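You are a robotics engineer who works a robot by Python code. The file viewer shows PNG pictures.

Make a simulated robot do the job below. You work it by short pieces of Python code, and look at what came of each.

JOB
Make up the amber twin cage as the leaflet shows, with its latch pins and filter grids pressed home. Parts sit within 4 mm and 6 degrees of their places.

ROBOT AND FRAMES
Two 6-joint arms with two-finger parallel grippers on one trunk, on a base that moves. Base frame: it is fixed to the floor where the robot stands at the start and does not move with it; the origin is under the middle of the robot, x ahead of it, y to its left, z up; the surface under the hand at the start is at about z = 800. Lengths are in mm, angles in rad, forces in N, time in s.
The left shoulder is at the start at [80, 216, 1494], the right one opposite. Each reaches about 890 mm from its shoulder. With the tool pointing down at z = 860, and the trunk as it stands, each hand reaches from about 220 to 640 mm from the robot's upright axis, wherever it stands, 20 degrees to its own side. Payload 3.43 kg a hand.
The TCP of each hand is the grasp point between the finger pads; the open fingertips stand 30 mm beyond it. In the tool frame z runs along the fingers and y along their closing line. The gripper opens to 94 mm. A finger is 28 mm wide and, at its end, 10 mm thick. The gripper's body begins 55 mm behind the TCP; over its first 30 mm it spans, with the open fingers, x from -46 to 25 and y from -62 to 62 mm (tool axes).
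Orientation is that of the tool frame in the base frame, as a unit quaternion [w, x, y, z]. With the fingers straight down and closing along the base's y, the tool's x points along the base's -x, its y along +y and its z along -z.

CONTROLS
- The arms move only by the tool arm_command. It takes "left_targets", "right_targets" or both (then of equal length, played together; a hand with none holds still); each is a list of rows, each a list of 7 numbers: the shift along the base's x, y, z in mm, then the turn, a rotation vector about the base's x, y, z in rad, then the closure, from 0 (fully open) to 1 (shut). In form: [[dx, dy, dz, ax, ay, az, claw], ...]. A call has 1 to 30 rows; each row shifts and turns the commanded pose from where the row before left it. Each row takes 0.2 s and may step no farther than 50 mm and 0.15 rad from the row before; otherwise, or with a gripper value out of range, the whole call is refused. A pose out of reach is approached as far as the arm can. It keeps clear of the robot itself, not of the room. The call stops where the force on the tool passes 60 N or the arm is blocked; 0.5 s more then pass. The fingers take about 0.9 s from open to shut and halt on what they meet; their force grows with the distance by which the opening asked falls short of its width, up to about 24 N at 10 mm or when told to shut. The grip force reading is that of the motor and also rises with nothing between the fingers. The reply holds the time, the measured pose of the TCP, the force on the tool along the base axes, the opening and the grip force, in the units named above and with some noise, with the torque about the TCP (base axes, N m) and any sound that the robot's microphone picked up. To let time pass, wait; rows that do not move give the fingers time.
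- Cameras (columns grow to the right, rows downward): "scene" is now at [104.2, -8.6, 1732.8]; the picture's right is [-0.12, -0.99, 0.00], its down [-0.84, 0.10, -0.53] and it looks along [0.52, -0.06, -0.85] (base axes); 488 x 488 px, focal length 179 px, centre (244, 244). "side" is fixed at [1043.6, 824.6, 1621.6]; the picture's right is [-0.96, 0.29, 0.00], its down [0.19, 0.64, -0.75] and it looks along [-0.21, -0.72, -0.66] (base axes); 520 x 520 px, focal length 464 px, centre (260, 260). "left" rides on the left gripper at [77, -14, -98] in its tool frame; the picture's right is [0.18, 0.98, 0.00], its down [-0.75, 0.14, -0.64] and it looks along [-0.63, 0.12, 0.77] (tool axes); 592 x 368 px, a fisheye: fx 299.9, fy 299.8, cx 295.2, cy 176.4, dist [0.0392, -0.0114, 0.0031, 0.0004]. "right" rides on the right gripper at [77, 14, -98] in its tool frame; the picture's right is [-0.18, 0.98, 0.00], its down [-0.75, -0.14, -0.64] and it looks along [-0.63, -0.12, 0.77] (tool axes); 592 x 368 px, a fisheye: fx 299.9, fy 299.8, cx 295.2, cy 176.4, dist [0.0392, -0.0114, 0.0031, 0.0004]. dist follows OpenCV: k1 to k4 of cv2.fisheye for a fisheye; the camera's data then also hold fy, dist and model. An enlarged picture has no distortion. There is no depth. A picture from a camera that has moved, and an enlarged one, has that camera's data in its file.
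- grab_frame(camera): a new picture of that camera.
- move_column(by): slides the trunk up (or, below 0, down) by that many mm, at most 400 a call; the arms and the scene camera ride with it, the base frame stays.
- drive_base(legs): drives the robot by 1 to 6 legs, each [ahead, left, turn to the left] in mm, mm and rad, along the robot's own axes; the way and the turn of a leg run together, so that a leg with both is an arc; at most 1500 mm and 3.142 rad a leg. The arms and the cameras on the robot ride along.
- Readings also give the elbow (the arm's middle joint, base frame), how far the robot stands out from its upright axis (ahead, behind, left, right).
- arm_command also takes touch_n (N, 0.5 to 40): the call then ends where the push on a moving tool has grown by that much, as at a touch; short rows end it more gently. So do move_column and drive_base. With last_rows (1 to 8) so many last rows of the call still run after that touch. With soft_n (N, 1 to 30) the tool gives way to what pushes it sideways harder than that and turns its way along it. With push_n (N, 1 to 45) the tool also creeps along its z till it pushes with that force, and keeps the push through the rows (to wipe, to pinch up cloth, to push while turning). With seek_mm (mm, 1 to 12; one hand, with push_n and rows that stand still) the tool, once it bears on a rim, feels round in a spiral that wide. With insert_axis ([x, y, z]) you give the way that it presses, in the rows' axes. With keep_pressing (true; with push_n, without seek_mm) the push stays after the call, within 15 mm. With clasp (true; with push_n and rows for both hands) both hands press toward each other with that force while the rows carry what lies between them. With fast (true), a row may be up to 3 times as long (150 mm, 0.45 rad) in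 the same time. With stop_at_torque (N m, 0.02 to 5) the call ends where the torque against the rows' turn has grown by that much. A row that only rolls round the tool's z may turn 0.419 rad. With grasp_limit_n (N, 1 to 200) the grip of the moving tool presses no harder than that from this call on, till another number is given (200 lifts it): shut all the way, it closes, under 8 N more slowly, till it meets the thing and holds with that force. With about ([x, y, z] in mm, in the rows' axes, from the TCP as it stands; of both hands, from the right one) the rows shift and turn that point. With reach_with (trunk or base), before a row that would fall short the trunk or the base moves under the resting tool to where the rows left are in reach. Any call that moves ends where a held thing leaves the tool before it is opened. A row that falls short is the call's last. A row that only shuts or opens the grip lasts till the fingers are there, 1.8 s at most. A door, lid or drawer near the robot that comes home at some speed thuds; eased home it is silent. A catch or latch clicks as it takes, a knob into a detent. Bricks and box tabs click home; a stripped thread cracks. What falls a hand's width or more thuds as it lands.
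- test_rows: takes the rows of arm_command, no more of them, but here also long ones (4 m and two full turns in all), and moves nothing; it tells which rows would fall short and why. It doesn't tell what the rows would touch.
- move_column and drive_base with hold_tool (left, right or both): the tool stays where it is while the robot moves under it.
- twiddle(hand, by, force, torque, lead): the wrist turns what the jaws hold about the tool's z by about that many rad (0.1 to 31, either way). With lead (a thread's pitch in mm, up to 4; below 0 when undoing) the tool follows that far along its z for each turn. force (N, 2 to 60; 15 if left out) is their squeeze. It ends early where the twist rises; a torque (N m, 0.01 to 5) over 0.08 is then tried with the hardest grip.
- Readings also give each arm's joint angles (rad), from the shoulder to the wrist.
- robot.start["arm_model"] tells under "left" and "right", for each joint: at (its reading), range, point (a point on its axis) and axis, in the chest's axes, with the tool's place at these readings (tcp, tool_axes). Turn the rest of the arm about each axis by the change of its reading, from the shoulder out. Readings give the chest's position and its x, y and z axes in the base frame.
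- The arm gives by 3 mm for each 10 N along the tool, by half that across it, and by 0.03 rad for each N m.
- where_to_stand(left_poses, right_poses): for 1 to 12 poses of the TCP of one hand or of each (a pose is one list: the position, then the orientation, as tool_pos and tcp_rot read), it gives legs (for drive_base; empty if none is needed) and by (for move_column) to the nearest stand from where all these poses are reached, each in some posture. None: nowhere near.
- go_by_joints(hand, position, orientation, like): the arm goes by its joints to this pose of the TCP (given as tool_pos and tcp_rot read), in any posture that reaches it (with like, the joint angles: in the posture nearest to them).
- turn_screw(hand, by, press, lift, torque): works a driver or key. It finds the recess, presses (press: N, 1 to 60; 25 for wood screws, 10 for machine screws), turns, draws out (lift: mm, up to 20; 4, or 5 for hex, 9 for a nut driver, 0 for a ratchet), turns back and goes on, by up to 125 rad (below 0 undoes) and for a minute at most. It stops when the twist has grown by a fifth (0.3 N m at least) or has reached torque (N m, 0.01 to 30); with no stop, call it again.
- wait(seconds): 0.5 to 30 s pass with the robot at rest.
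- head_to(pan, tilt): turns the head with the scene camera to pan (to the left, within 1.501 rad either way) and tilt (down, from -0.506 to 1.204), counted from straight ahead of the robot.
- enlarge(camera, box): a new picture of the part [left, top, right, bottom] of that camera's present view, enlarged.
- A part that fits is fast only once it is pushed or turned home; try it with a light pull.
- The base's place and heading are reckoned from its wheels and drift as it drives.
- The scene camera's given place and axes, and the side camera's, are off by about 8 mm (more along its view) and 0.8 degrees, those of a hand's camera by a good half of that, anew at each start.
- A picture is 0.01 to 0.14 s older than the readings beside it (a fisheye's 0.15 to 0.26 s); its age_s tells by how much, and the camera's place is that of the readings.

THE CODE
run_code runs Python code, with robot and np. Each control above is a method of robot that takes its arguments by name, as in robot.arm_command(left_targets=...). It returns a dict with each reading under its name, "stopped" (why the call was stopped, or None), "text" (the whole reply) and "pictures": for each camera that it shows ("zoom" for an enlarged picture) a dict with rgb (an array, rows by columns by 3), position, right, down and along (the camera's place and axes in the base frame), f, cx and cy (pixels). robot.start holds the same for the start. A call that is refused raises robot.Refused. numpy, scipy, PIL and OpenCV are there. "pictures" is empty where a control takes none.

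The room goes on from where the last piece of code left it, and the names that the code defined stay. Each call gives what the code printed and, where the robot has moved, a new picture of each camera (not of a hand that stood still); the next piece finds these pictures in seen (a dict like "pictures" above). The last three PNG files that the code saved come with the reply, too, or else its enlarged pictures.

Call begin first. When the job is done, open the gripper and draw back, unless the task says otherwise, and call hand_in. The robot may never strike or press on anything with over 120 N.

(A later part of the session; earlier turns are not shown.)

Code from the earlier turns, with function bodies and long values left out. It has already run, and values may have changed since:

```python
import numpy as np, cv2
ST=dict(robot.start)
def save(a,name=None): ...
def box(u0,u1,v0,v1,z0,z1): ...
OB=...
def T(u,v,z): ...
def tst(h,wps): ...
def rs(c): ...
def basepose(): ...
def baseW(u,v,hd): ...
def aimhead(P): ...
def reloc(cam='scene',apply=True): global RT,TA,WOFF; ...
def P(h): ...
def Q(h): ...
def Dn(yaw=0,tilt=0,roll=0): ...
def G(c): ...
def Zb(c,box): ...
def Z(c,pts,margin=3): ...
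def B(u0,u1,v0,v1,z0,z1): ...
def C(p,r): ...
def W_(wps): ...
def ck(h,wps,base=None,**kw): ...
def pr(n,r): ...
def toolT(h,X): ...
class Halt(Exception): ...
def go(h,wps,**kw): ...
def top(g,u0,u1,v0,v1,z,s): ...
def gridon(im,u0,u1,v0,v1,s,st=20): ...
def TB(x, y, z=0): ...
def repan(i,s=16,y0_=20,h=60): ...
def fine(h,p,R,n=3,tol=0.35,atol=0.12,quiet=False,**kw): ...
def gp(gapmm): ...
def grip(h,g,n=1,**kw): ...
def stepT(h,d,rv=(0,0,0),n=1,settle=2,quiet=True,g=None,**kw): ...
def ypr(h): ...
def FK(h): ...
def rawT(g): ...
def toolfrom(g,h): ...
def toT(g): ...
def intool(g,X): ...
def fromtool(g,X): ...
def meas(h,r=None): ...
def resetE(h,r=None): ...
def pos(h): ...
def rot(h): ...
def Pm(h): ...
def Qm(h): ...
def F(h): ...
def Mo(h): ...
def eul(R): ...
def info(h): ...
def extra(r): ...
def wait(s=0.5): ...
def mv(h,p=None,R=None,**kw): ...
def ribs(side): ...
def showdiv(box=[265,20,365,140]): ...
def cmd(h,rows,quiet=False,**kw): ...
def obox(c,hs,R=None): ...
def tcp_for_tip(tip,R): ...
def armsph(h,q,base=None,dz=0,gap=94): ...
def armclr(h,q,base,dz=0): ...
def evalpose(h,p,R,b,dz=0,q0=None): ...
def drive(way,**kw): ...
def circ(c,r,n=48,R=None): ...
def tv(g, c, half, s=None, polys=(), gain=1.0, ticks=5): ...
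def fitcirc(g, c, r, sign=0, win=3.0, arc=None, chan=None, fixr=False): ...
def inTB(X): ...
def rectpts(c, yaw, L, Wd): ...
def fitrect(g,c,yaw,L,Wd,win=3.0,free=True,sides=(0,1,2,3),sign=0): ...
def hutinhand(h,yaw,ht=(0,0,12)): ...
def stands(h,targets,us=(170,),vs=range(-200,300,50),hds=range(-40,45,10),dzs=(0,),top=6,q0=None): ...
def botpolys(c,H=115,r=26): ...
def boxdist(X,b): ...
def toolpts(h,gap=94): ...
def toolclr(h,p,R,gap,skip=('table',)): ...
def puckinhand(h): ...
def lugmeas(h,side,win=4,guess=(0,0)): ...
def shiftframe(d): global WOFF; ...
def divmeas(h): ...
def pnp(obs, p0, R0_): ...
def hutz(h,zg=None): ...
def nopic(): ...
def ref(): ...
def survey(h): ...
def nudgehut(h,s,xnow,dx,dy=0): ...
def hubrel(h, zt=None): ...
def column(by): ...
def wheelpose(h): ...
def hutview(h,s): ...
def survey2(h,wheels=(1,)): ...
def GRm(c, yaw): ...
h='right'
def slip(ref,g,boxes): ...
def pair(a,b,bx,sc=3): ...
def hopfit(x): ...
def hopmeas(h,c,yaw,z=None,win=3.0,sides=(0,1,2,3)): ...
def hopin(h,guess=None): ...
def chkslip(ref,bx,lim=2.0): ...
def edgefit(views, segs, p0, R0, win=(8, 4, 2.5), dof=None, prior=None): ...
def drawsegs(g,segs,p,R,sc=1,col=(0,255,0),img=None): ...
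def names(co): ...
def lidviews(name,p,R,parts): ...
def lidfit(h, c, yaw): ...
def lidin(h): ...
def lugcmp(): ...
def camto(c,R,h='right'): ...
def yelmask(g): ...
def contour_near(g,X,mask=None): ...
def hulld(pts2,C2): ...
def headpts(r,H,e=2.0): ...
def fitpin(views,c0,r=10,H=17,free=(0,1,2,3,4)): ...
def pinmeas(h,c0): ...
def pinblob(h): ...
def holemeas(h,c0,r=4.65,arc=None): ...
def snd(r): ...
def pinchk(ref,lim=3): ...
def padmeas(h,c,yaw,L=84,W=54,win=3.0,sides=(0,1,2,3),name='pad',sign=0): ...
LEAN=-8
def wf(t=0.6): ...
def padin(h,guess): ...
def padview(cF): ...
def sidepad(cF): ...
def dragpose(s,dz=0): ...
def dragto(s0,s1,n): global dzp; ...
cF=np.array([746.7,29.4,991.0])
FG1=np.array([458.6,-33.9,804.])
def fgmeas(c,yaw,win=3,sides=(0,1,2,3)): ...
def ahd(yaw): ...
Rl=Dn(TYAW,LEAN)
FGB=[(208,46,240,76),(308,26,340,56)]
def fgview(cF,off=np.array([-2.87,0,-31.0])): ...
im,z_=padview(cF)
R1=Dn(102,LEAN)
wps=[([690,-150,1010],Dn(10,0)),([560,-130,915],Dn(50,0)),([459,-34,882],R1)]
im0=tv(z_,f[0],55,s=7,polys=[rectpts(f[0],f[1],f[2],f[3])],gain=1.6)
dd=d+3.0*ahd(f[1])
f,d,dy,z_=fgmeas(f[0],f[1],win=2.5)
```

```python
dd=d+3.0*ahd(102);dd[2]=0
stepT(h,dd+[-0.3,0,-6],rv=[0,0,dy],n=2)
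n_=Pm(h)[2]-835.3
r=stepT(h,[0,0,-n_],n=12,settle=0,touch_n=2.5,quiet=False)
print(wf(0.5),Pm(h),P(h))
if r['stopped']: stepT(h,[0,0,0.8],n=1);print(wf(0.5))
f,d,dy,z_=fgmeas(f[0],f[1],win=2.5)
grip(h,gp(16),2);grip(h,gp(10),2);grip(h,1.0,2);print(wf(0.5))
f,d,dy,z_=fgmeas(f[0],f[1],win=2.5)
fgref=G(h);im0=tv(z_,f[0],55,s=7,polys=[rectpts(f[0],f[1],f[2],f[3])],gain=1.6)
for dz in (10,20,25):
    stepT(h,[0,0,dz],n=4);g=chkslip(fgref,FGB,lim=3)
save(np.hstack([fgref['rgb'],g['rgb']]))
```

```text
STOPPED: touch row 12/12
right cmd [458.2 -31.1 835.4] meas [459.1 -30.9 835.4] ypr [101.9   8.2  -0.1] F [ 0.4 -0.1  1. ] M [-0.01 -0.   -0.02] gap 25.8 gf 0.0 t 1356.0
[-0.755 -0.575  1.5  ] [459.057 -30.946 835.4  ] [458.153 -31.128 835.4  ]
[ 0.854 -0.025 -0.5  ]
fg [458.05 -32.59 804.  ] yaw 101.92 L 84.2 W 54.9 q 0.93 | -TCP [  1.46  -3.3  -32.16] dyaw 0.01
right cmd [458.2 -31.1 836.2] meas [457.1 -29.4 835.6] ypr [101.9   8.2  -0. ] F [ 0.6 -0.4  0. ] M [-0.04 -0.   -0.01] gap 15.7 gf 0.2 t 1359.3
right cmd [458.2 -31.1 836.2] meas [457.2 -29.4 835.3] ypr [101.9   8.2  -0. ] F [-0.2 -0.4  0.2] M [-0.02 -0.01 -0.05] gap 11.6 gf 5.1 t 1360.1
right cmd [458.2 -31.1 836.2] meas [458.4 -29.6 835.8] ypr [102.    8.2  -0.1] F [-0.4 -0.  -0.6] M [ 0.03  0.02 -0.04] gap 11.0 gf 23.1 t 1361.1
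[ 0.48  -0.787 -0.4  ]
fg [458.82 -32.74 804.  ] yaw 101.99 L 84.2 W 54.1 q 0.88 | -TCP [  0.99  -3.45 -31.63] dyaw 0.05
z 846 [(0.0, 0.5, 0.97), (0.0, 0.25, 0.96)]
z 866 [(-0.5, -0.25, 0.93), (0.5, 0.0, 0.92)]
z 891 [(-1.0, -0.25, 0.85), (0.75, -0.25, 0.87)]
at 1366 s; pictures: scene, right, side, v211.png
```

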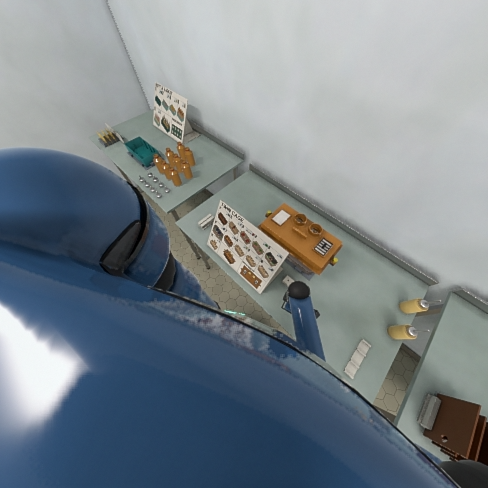

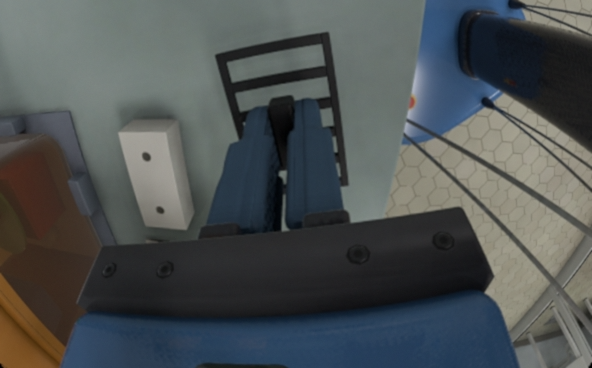

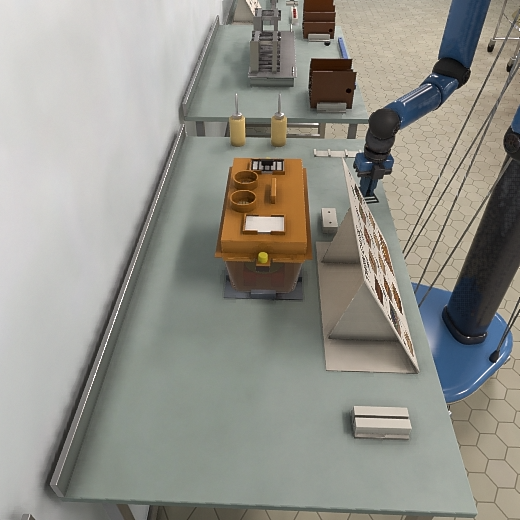

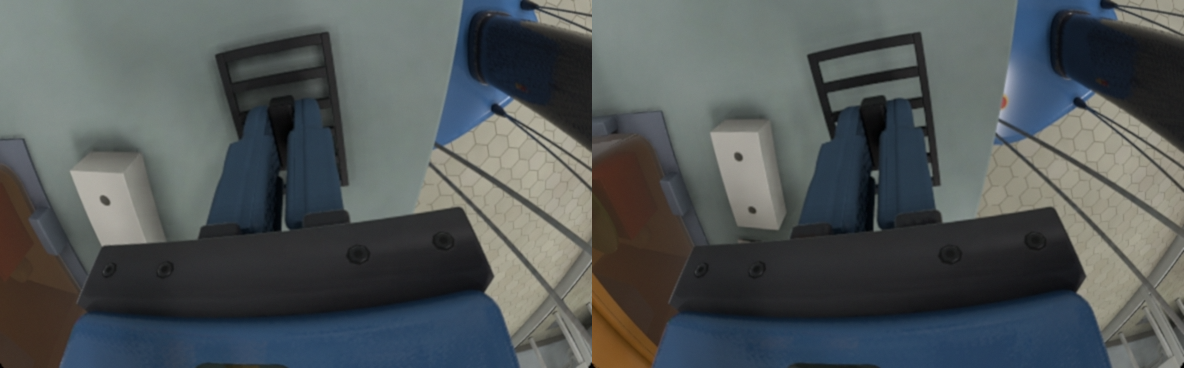

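```python
for p,R in (([520,-110,900],Dn(60,LEAN)),([600,-150,925],Dn(20,LEAN)),([680,-160,970],Rl),([730,-160,1015],Rl),([765,-150,1062],Rl)):
    go(h,[(p,R)],gap=11,step=14,astep=0.09,verbose=False,quiet=True);g=chkslip(fgref,FGB,lim=3)
print(ST['right_joint angles'],P(h),Pm(h),eul(Q(h)))
for b in [(135,390,10.6),(135,350,10.6)]:
    print(b);ck(h,[([770,281,1058],Rl),([752,281,1035],Rl),([752,281,1018],Rl)],base=b,gap=11,skip=('frL','lid','lidfl','sockL','sockR','lidh','frR','fgR'))
try: drive([(135,390,10.6)],mind=18,go=False)
except Halt: pass
```

```text
z 902 [(-0.75, -0.25, 0.84), (0.75, -0.25, 0.86)]
z 925 [(-0.75, -0.25, 0.83), (0.75, -0.25, 0.85)]
z 969 [(-0.75, -0.25, 0.83), (0.75, -0.25, 0.84)]
z 1013 [(-0.75, -0.25, 0.82), (0.75, -0.25, 0.84)]
z 1062 [(-0.75, -0.25, 0.82), (1.0, -0.25, 0.81)]
[0.045, 0.613, 0.0, 1.19, 0.021, -1.944, 0.15] [ 765.062 -149.631 1062.059] [ 765.246 -148.525 1062.236] [-0.418  8.021 -0.01 ]
(135, 390, 10.6)
[ 770.  281. 1058.] err 0.0 mar 0.07 [ 0.03  0.6   0.    1.2   0.02 -1.94  0.18] clr (81, 'pinL', 'finger')
[ 752.  281. 1035.] err 0.0 mar 0.10 [ 0.02  0.53  0.    1.24  0.03 -1.91  0.18] clr (64, 'pinL', 'finger')
[ 752.  281. 1018.] err 0.0 mar 0.15 [ 0.02  0.53  0.    1.19  0.03 -1.86  0.18] clr (55, 'pinL', 'finger')
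(135, 350, 10.6)
[ 770.  281. 1058.] err 0.0 mar 0.08 [-0.05  0.62  0.    1.15  0.03 -1.91  0.25] clr (81, 'pinL', 'finger')
[ 752.  281. 1035.] err 0.0 mar 0.12 [-0.05  0.56  0.    1.19  0.04 -1.89  0.25] clr (64, 'pinL', 'finger')
[ 752.  281. 1018.] err 0.0 mar 0.17 [-0.05  0.56  0.    1.15  0.04 -1.84  0.25] clr (55, 'pinL', 'finger')
legs [[84.58, 411.3, -0.0]] clear (24, 'fgR', 'finger', 'right')
NOT DRIVEN
at 1375 s; pictures: scene, right, side
```

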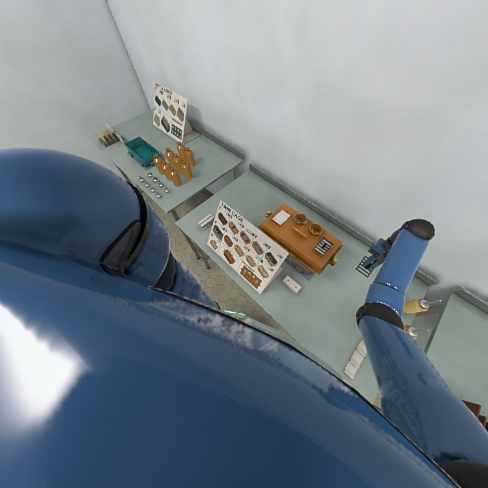

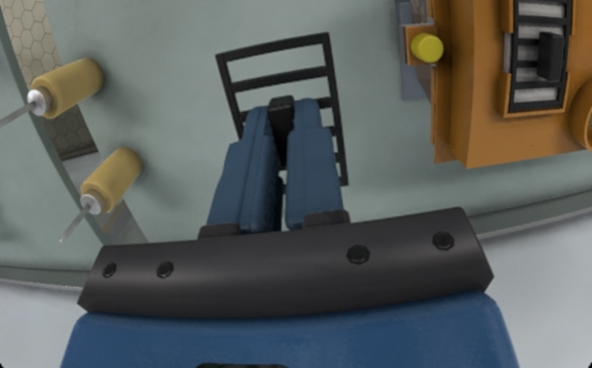

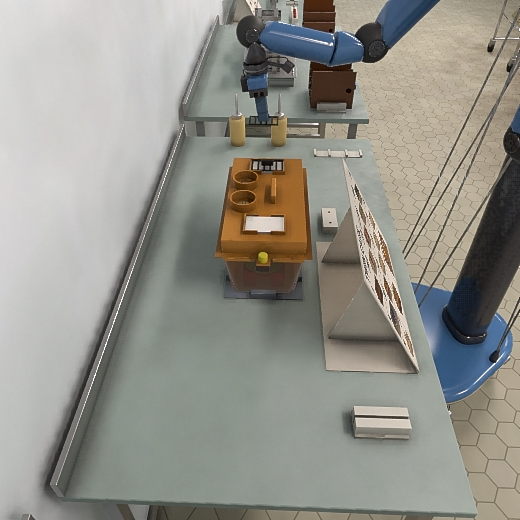

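```python
fgref=G(h)
drive([(135,385,10.6)],mind=18)
aimhead(T(490,330,930));reloc()
print(P(h),eul(Q(h)));print(slip(fgref,G(h),FGB))
cF=np.array([748.8,281.1,991.0])
go(h,[([765,281,1052],Rl),([752.3,281.1,1035],Rl)],gap=11,step=8,skip=('frL','lid'),verbose=True)
wait(0.5)
im,z_,f=fgview(cF,off=np.array([-3.5,0,-30.8]));save(im)
```

```text
legs [[83.65, 406.39, -0.0]] clear (24, 'fgR', 'finger', 'right')
stopped: None base [129.1 391.9  10.2]
reloc n 107 shift [-0.5  0.2] deg -0.14 res 0.07
base [129.5 391.1  10.3]
[ 769.927  266.072 1063.064] [-0.659  8.062  0.151]
[(0.0, 0.25, 0.99), (-0.25, 0.0, 0.99)]
[ 765.  281. 1052.] err 0.0 mar 0.09 [ 0.02  0.6   0.    1.18  0.02 -1.92  0.17] clr (42, 'sockL', 'finger')
[ 752.  281. 1035.] err 0.0 mar 0.11 [ 0.02  0.56  0.    1.2   0.02 -1.9   0.17] clr (43, 'sockL', 'finger')
right cmd [ 752.2  281.9 1034.8] meas [ 752.1  282.7 1034.5] ypr [-0.6  8.1 -0.1] F [-0.3 -0.2  0. ] M [ 0.01 -0.04  0.01] gap 11.0 gf 23.3 t 1382.6
tool [ 751.46  282.94 1033.98] [-0.69  8.04 -0.1 ]
grid [ 747.81  282.78 1003.18] yaw -0.93 q 0.96 -TCP [ -3.65  -0.17 -30.8 ]
at 1383 s; pictures: scene, right, left, side, v212.png
```

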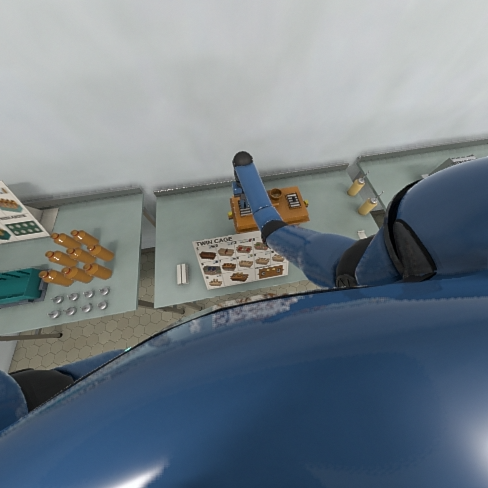

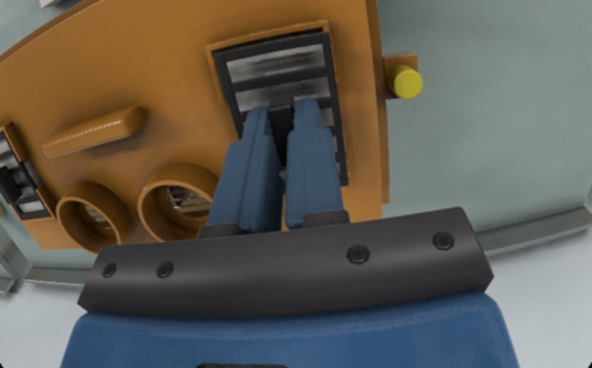

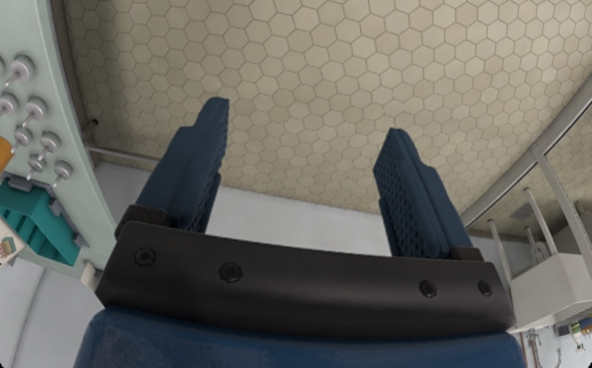

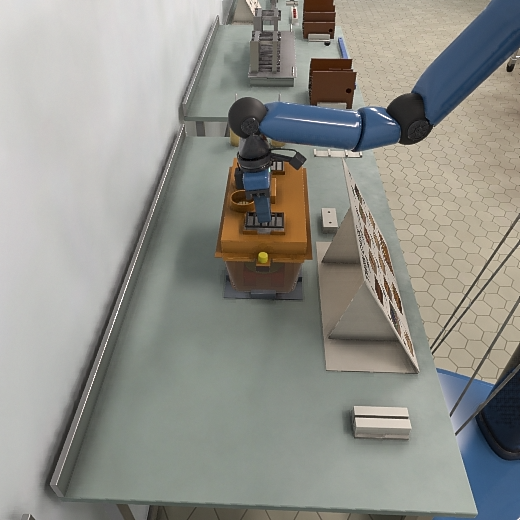

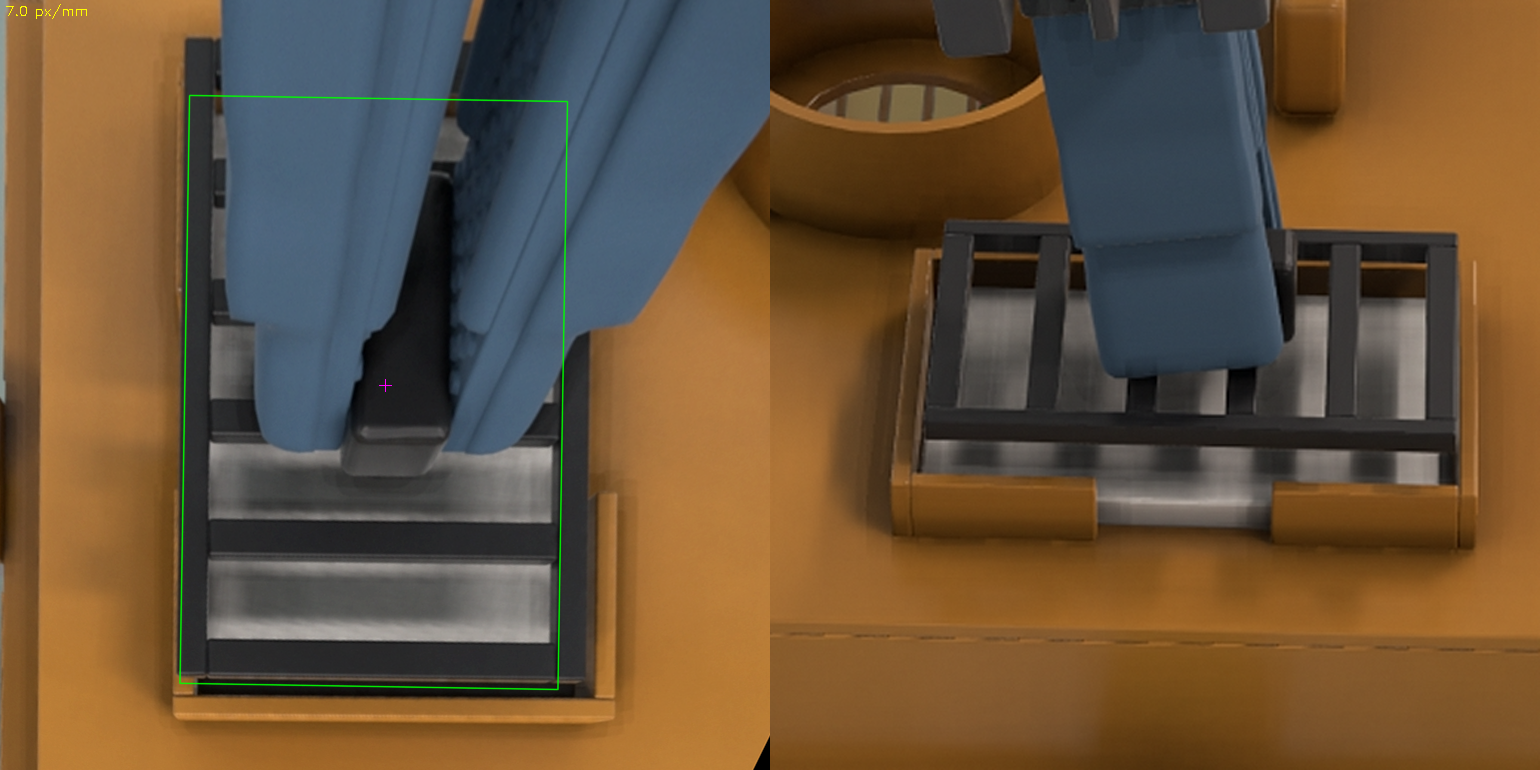

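```python
stepT(h,[0,-3.2,-5],rv=[0,0,0.45],n=3)
F0_=wf(0.8)
def fgview(cF,off=np.array([-3.6,0,-30.8])):
    im,z_=padview(cF);tp,tR=z_['tool']
    b=tp+off;b[2]=cF[2]
    im[:,:770]=tv(z_,cF,55,s=7,polys=[rectpts(b,eul(tR)[0]-0.1,84,54)],gain=1.25)
    return im,z_
im,z_=fgview(cF);save(im)
```

```text
tool [ 752.51  278.83 1029.42] [-0.1   8.09 -0.11]
at 1385 s; pictures: scene, right, side, v213.png
```

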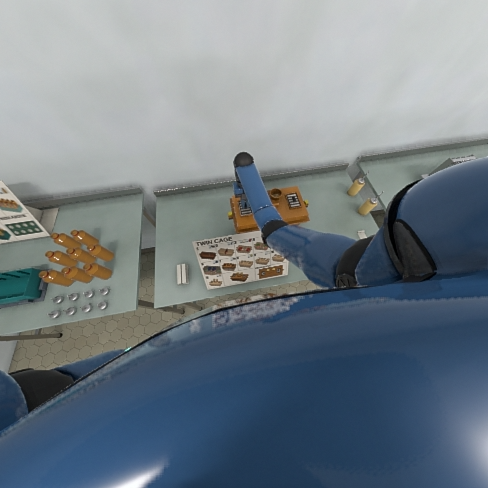

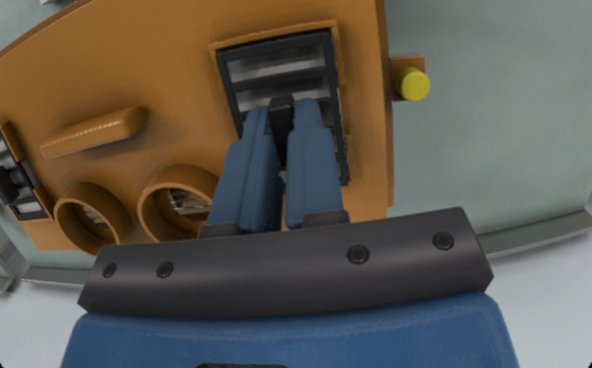

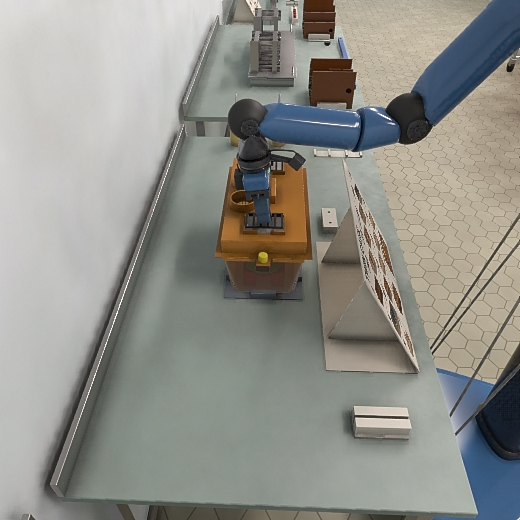

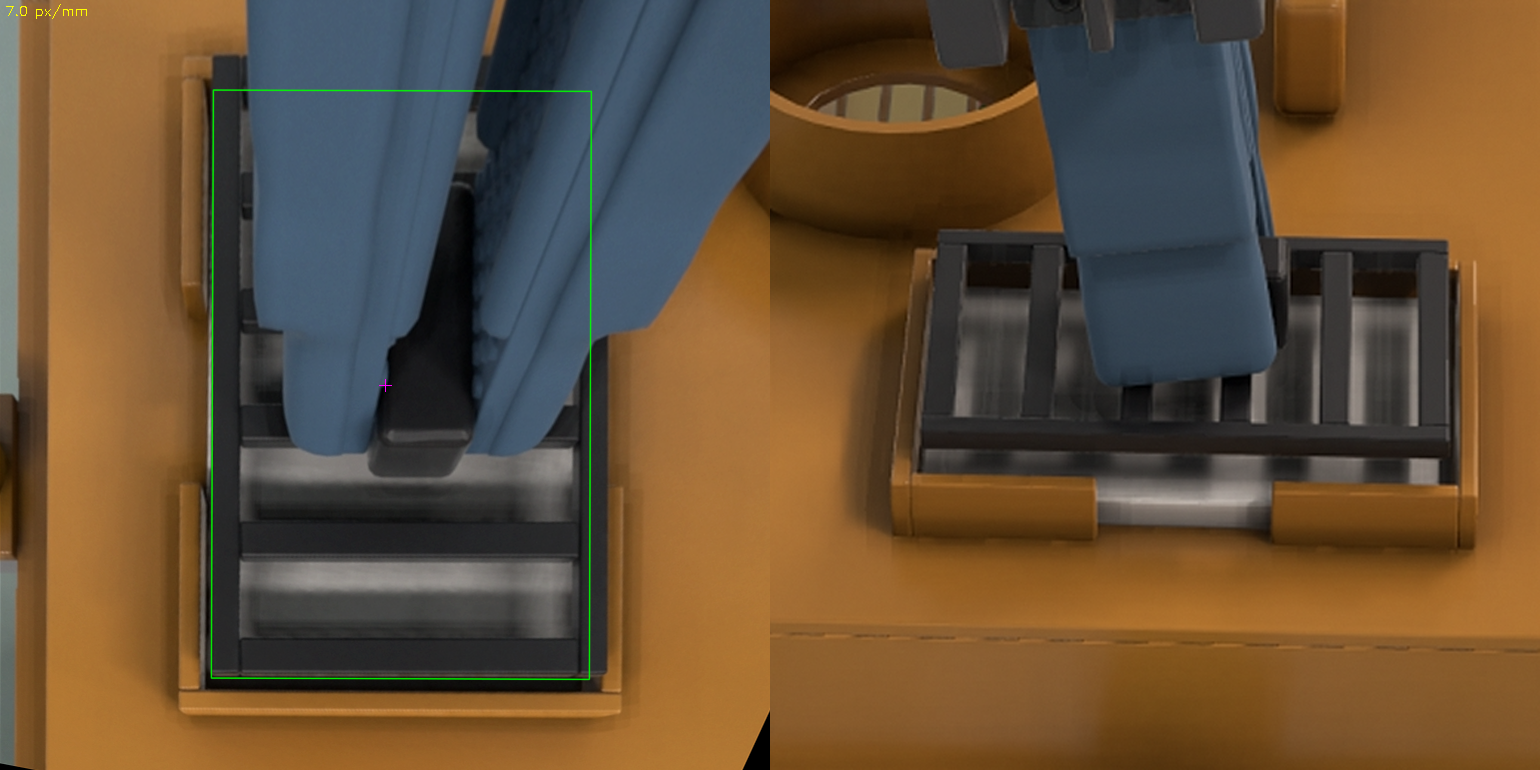

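```python
stepT(h,[-0.2,0,-2.5],n=2)
for i in range(18):
    r=stepT(h,[0,0,-1.0],n=1)
    dF=wf(0.5)-F0_;print(dF.round(1),Pm(h).round(1),P(h).round(1),Mo(h).round(2))
    if dF[2]>14 or np.abs(dF[:2]).max()>7 or (dF[2]>4 and Pm(h)[2]>1024.3): break
im,z_=fgview(cF);save(im)
```

```text
[ 0.6 -1.8  1.7] [ 751.1  279.3 1025.9] [ 752.   278.7 1026.3] [ 0.04  0.04 -0.04]
[-0.2 -0.3  0.7] [ 751.8  279.5 1023.6] [ 752.   278.7 1025.3] [-0.05 -0.02  0.03]
[-1.2 -0.9  0.8] [ 752.2  279.9 1023. ] [ 752.   278.7 1024.3] [ 0.01 -0.02  0.  ]
[ 0.3 -0.9  0.6] [ 750.9  279.2 1021.7] [ 752.   278.7 1023.3] [ 0.03  0.02 -0.02]
[-0.3 -1.   0.5] [ 751.   279.2 1021.6] [ 752.   278.7 1022.3] [ 0.03 -0.01 -0.03]
  | heard: snap
[ 4.6 -2.7  3.2] [ 752.2  279.2 1021.9] [ 752.   278.7 1021.3] [ 0.02  0.05 -0.01]
[ 4.2 -1.7  5.2] [ 752.4  279.2 1022. ] [ 752.   278.7 1020.3] [-0.01  0.06  0.  ]
[ 3.7 -2.7  4.9] [ 752.3  279.3 1022. ] [ 752.   278.7 1019.3] [-0.04  0.07  0.04]
[ 3.7 -2.2  6.9] [ 752.3  279.3 1022. ] [ 752.   278.7 1018.3] [0.01 0.12 0.01]
[ 0.6 -2.9  9.4] [ 752.2  279.3 1021.9] [ 752.   278.7 1017.3] [-0.    0.17  0.03]
[ 0.7 -2.2 12. ] [ 752.2  279.3 1021.9] [ 752.   278.7 1016.3] [-0.05  0.15  0.02]
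[ 2.6 -2.5 14.8] [ 752.2  279.4 1021.9] [ 752.   278.7 1015.3] [-0.03  0.18  0.03]
tool [ 751.77  279.6  1022.01] [-0.12  8.01 -0.09]
at 1401 s; pictures: scene, right, side, v214.png
```

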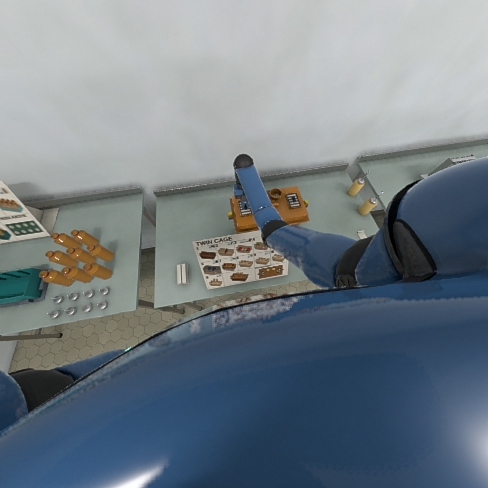

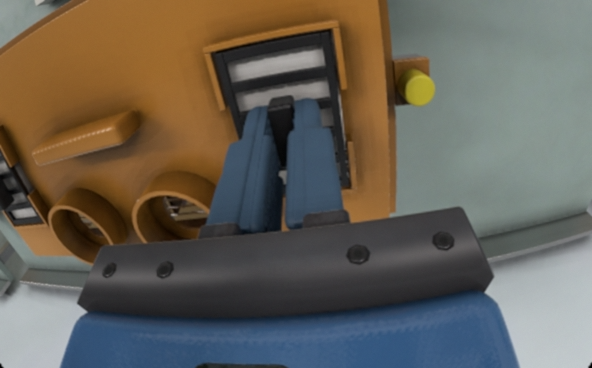

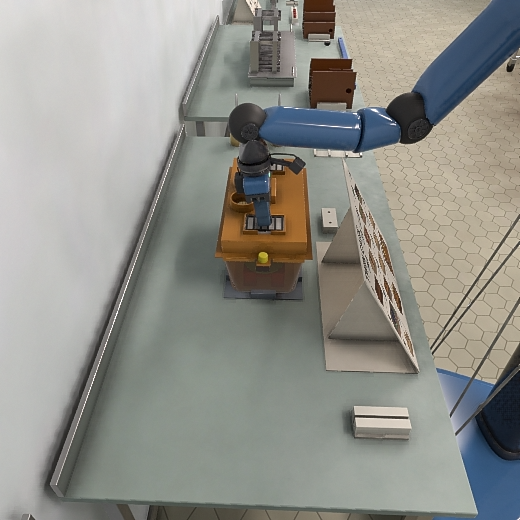

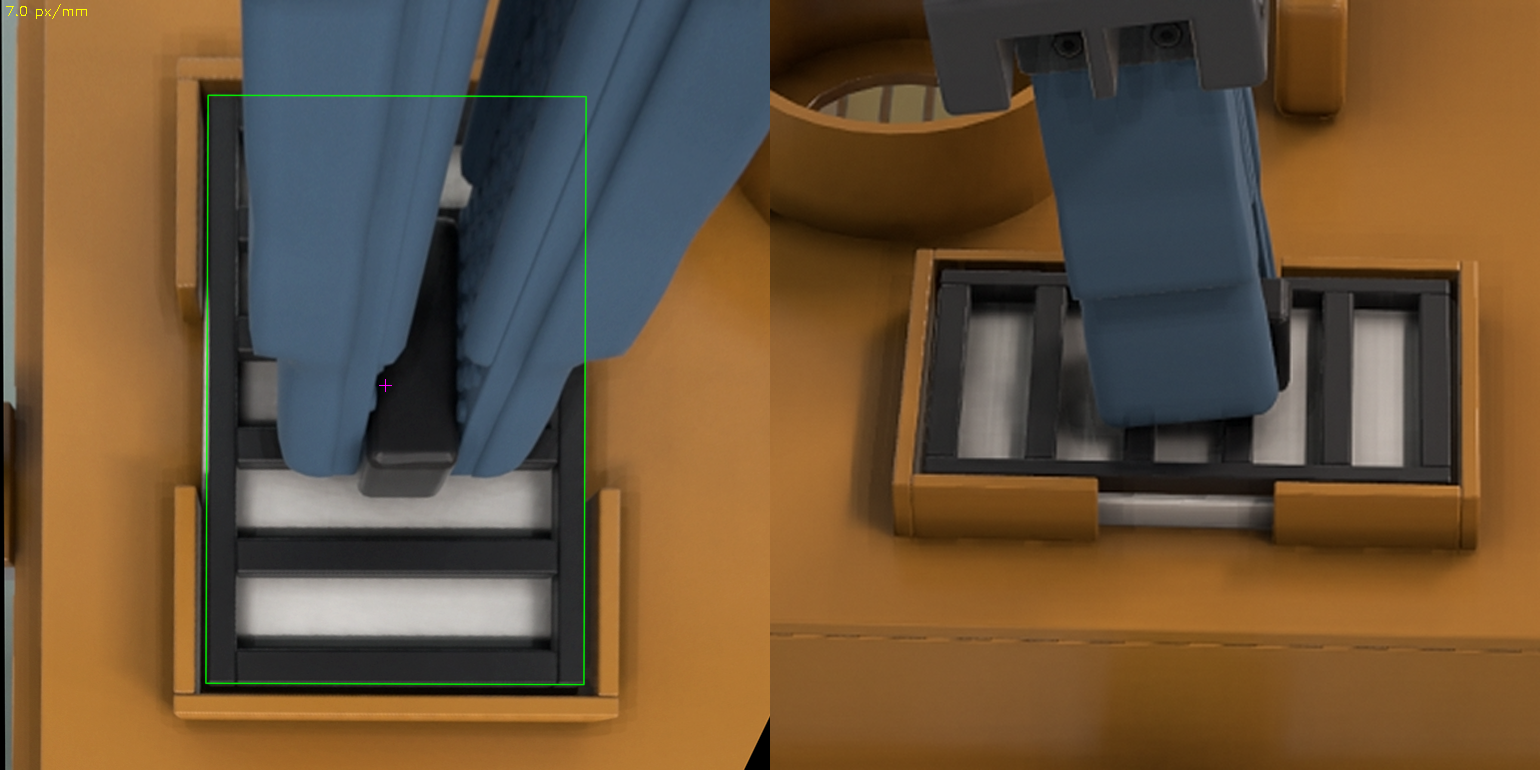

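```python
stepT(h,[0.4,-0.5,4],n=4);dF=wf(0.5)-F0_;print(dF.round(1))
for i in range(10):
    r=stepT(h,[0,0,0.7],n=1)
    dF=wf(0.6)-F0_;print(dF.round(1),Pm(h).round(1),P(h).round(1),Mo(h).round(2))
    if dF[2]<-3 or Pm(h)[2]>1024: break
print(wf(1.0)-F0_,Pm(h))
stepT(h,[0,0,-3.5],n=3);print(wf(0.6)-F0_)
stepT(h,[0,0,2.8],n=3);print(wf(0.6)-F0_)
grip(h,gp(14),2);grip(h,gp(26),2);wait(0.5)
resetE(h)
stepT(h,[4,0,26],n=6)
grip(h,gp(70),2);wait(0.5)
im,z_=padview(cF);save(im)
OB['fgL']=box(732,765,274,288,985,1009)
```

```text
[ 0.7 -2.4  6.9]
[ 1.5 -1.4  4.2] [ 752.2  279.4 1021.9] [ 752.4  278.2 1020. ] [0.01 0.01 0.01]
[ 1.5 -1.   5.5] [ 752.2  279.4 1021.9] [ 752.4  278.2 1020.7] [0.02 0.01 0.01]
[ 2.1 -1.   3.6] [ 752.1  279.4 1021.9] [ 752.4  278.2 1021.4] [-0.03  0.01  0.03]
[ 2.6 -1.7  0.7] [ 752.1  279.4 1021.9] [ 752.4  278.2 1022.1] [-0.01  0.01  0.04]
[ 2.  -1.9  2.2] [ 752.1  279.4 1021.9] [ 752.4  278.2 1022.8] [ 0.01 -0.03  0.  ]
[ 2.4 -1.6 -0.3] [ 752.   279.4 1021.9] [ 752.4  278.2 1023.5] [-0.   -0.05  0.  ]
[ 2.4 -1.6 -3.6] [ 752.   279.4 1021.9] [ 752.4  278.2 1024.2] [-0.02 -0.08  0.03]
[ 1.216 -1.379 -3.1  ] [ 752.011  279.392 1021.896]
[-0.616 -1.587  5.   ]
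[-0.685 -1.082 -1.5  ]
right cmd [ 752.4  278.2 1023.5] meas [ 753.2  279.8 1021.7] ypr [-0.2  8.1 -0.1] F [-0.6 -0.3  0. ] M [-0.01  0.01  0.02] gap 14.0 gf 0.0 t 1416.8
right cmd [ 752.4  278.2 1023.5] meas [ 753.4  279.9 1021.4] ypr [-0.2  8.1 -0.1] F [-0.3 -0.2 -0.9] M [-0.02 -0.01  0.04] gap 26.0 gf 0.0 t 1417.8
right cmd [ 756.6  279.7 1047.5] meas [ 756.9  279.8 1047.8] ypr [-0.1  8.1 -0. ] F [ 0.2  0.5 -0.2] M [-0.    0.04 -0.03] gap 69.8 gf 0.0 t 1421.4
tool [ 756.67  280.27 1047.66] [-0.11  8.12  0.01]
at 1422 s; pictures: scene, right, side, v215.png
```

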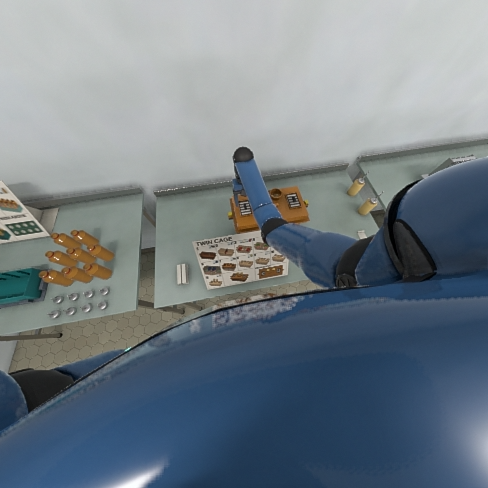

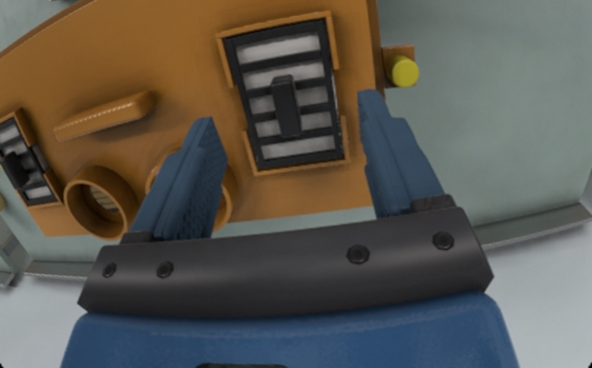

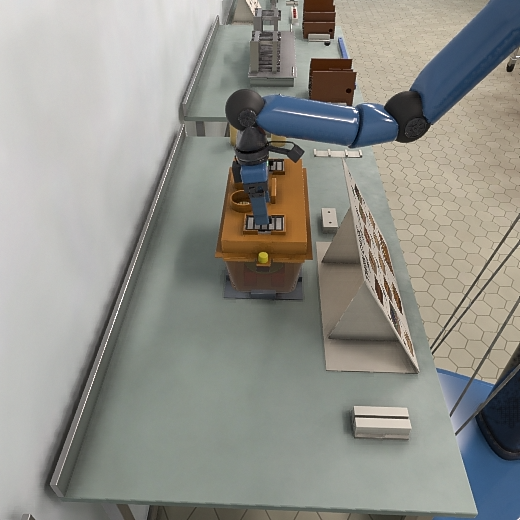

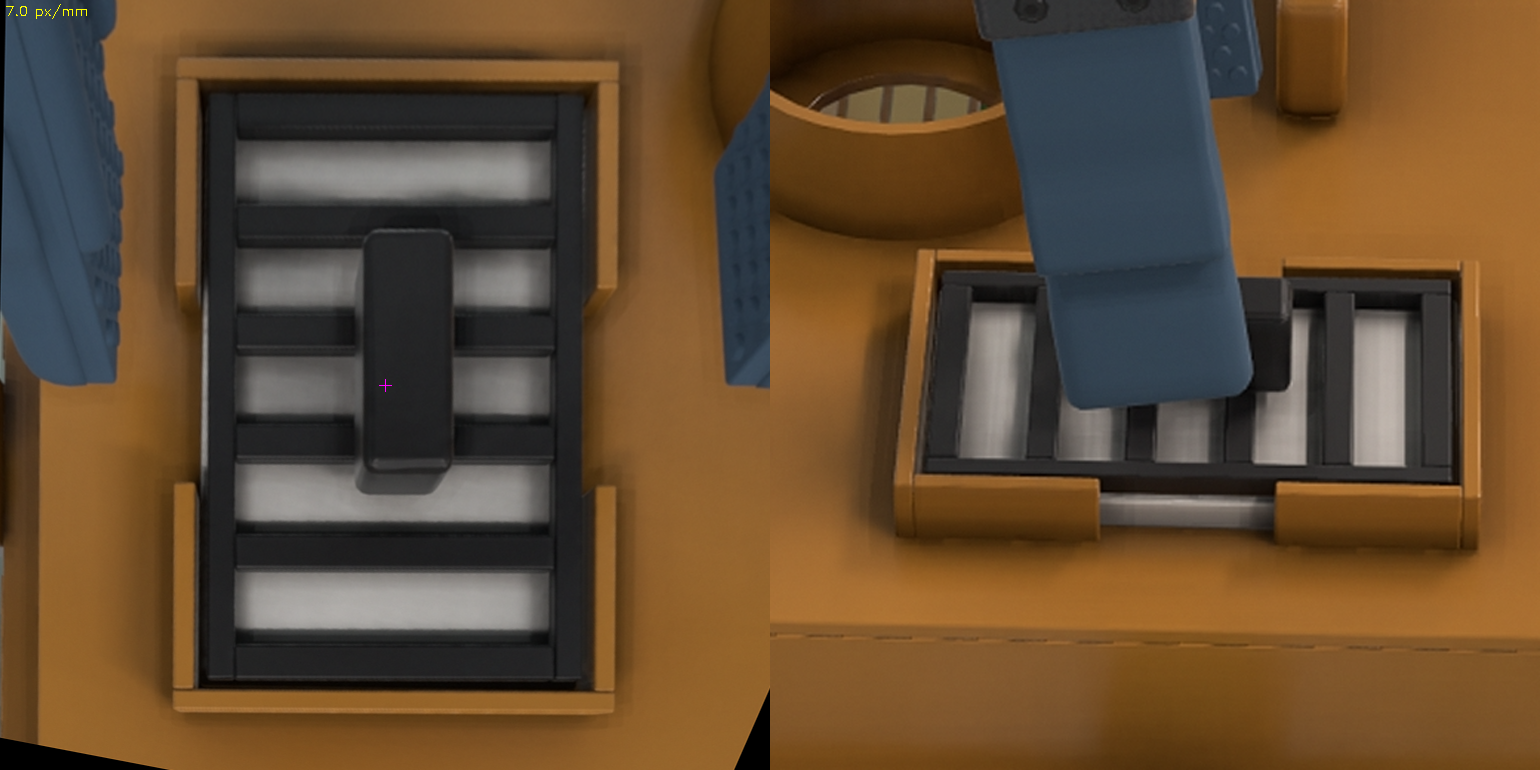

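```python
go(h,[([760,280,1064],Dn(0,0))],gap=70,mind=10,verbose=False)
drive([(160,-100,10.3)],mind=18)
aimhead(T(490,330,930));reloc()
wps=[([720,-260,1010],Dn(0,-4)),([600,-340,925],Dn(-10,-8)),([545,-380,885],Dn(-10,-12))]
go(h,wps,gap=70)
wait(0.5)
zr=Z(h,C(np.array([550,-382,808]),55));gr=G(h);zs=Z('side',C(np.array([500,-376,808]),90))
save(np.hstack([tv(zr,[550,-382,812],55,s=7),cv2.resize(zs['rgb'],(770,770),interpolation=cv2.INTER_CUBIC)]))
```

```text
right cmd [ 760.   280.  1064.1] meas [ 760.1  280.1 1064.3] ypr [ 0.4  0.1 -0. ] F [ 0.1 -0.5 -0.3] M [ 0.01 -0.02  0.03] gap 69.8 gf 0.0 t 1423.0
legs [[-57.84, -488.65, -0.0]] clear (25, 'fgL', 'finger', 'right')
stopped: None base [160.9 -82.1  10. ]
reloc n 120 shift [ 2.4 -1.2] deg -0.04 res 0.05
base [158.8 -81.3  10.1]
[ 720. -260. 1010.] err 0.0 mar 0.10 [ 0.14  0.31  0.    1.52  0.   -1.9   0.04] clr (121, 'pinR', 'finger')
[ 600. -340.  925.] err 0.0 mar 0.12 [ 0.36  0.02  0.    1.63 -0.   -1.79 -0.01] clr (85, 'noz2', 'body')
[ 545. -380.  885.] err 0.0 mar 0.24 [ 0.51 -0.05  0.    1.57 -0.03 -1.73 -0.16] clr (52, 'table', 'finger')
right cmd [ 542.9 -381.3  883.7] meas [ 540.8 -382.7  882.4] ypr [-10.1  12.1   0.1] F [-0.5  0.  -0.7] M [ 0.02 -0.03  0.  ] gap 69.8 gf 0.0 t 1432.1
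at 1433 s; pictures: scene, right, left, side, v216.png
```

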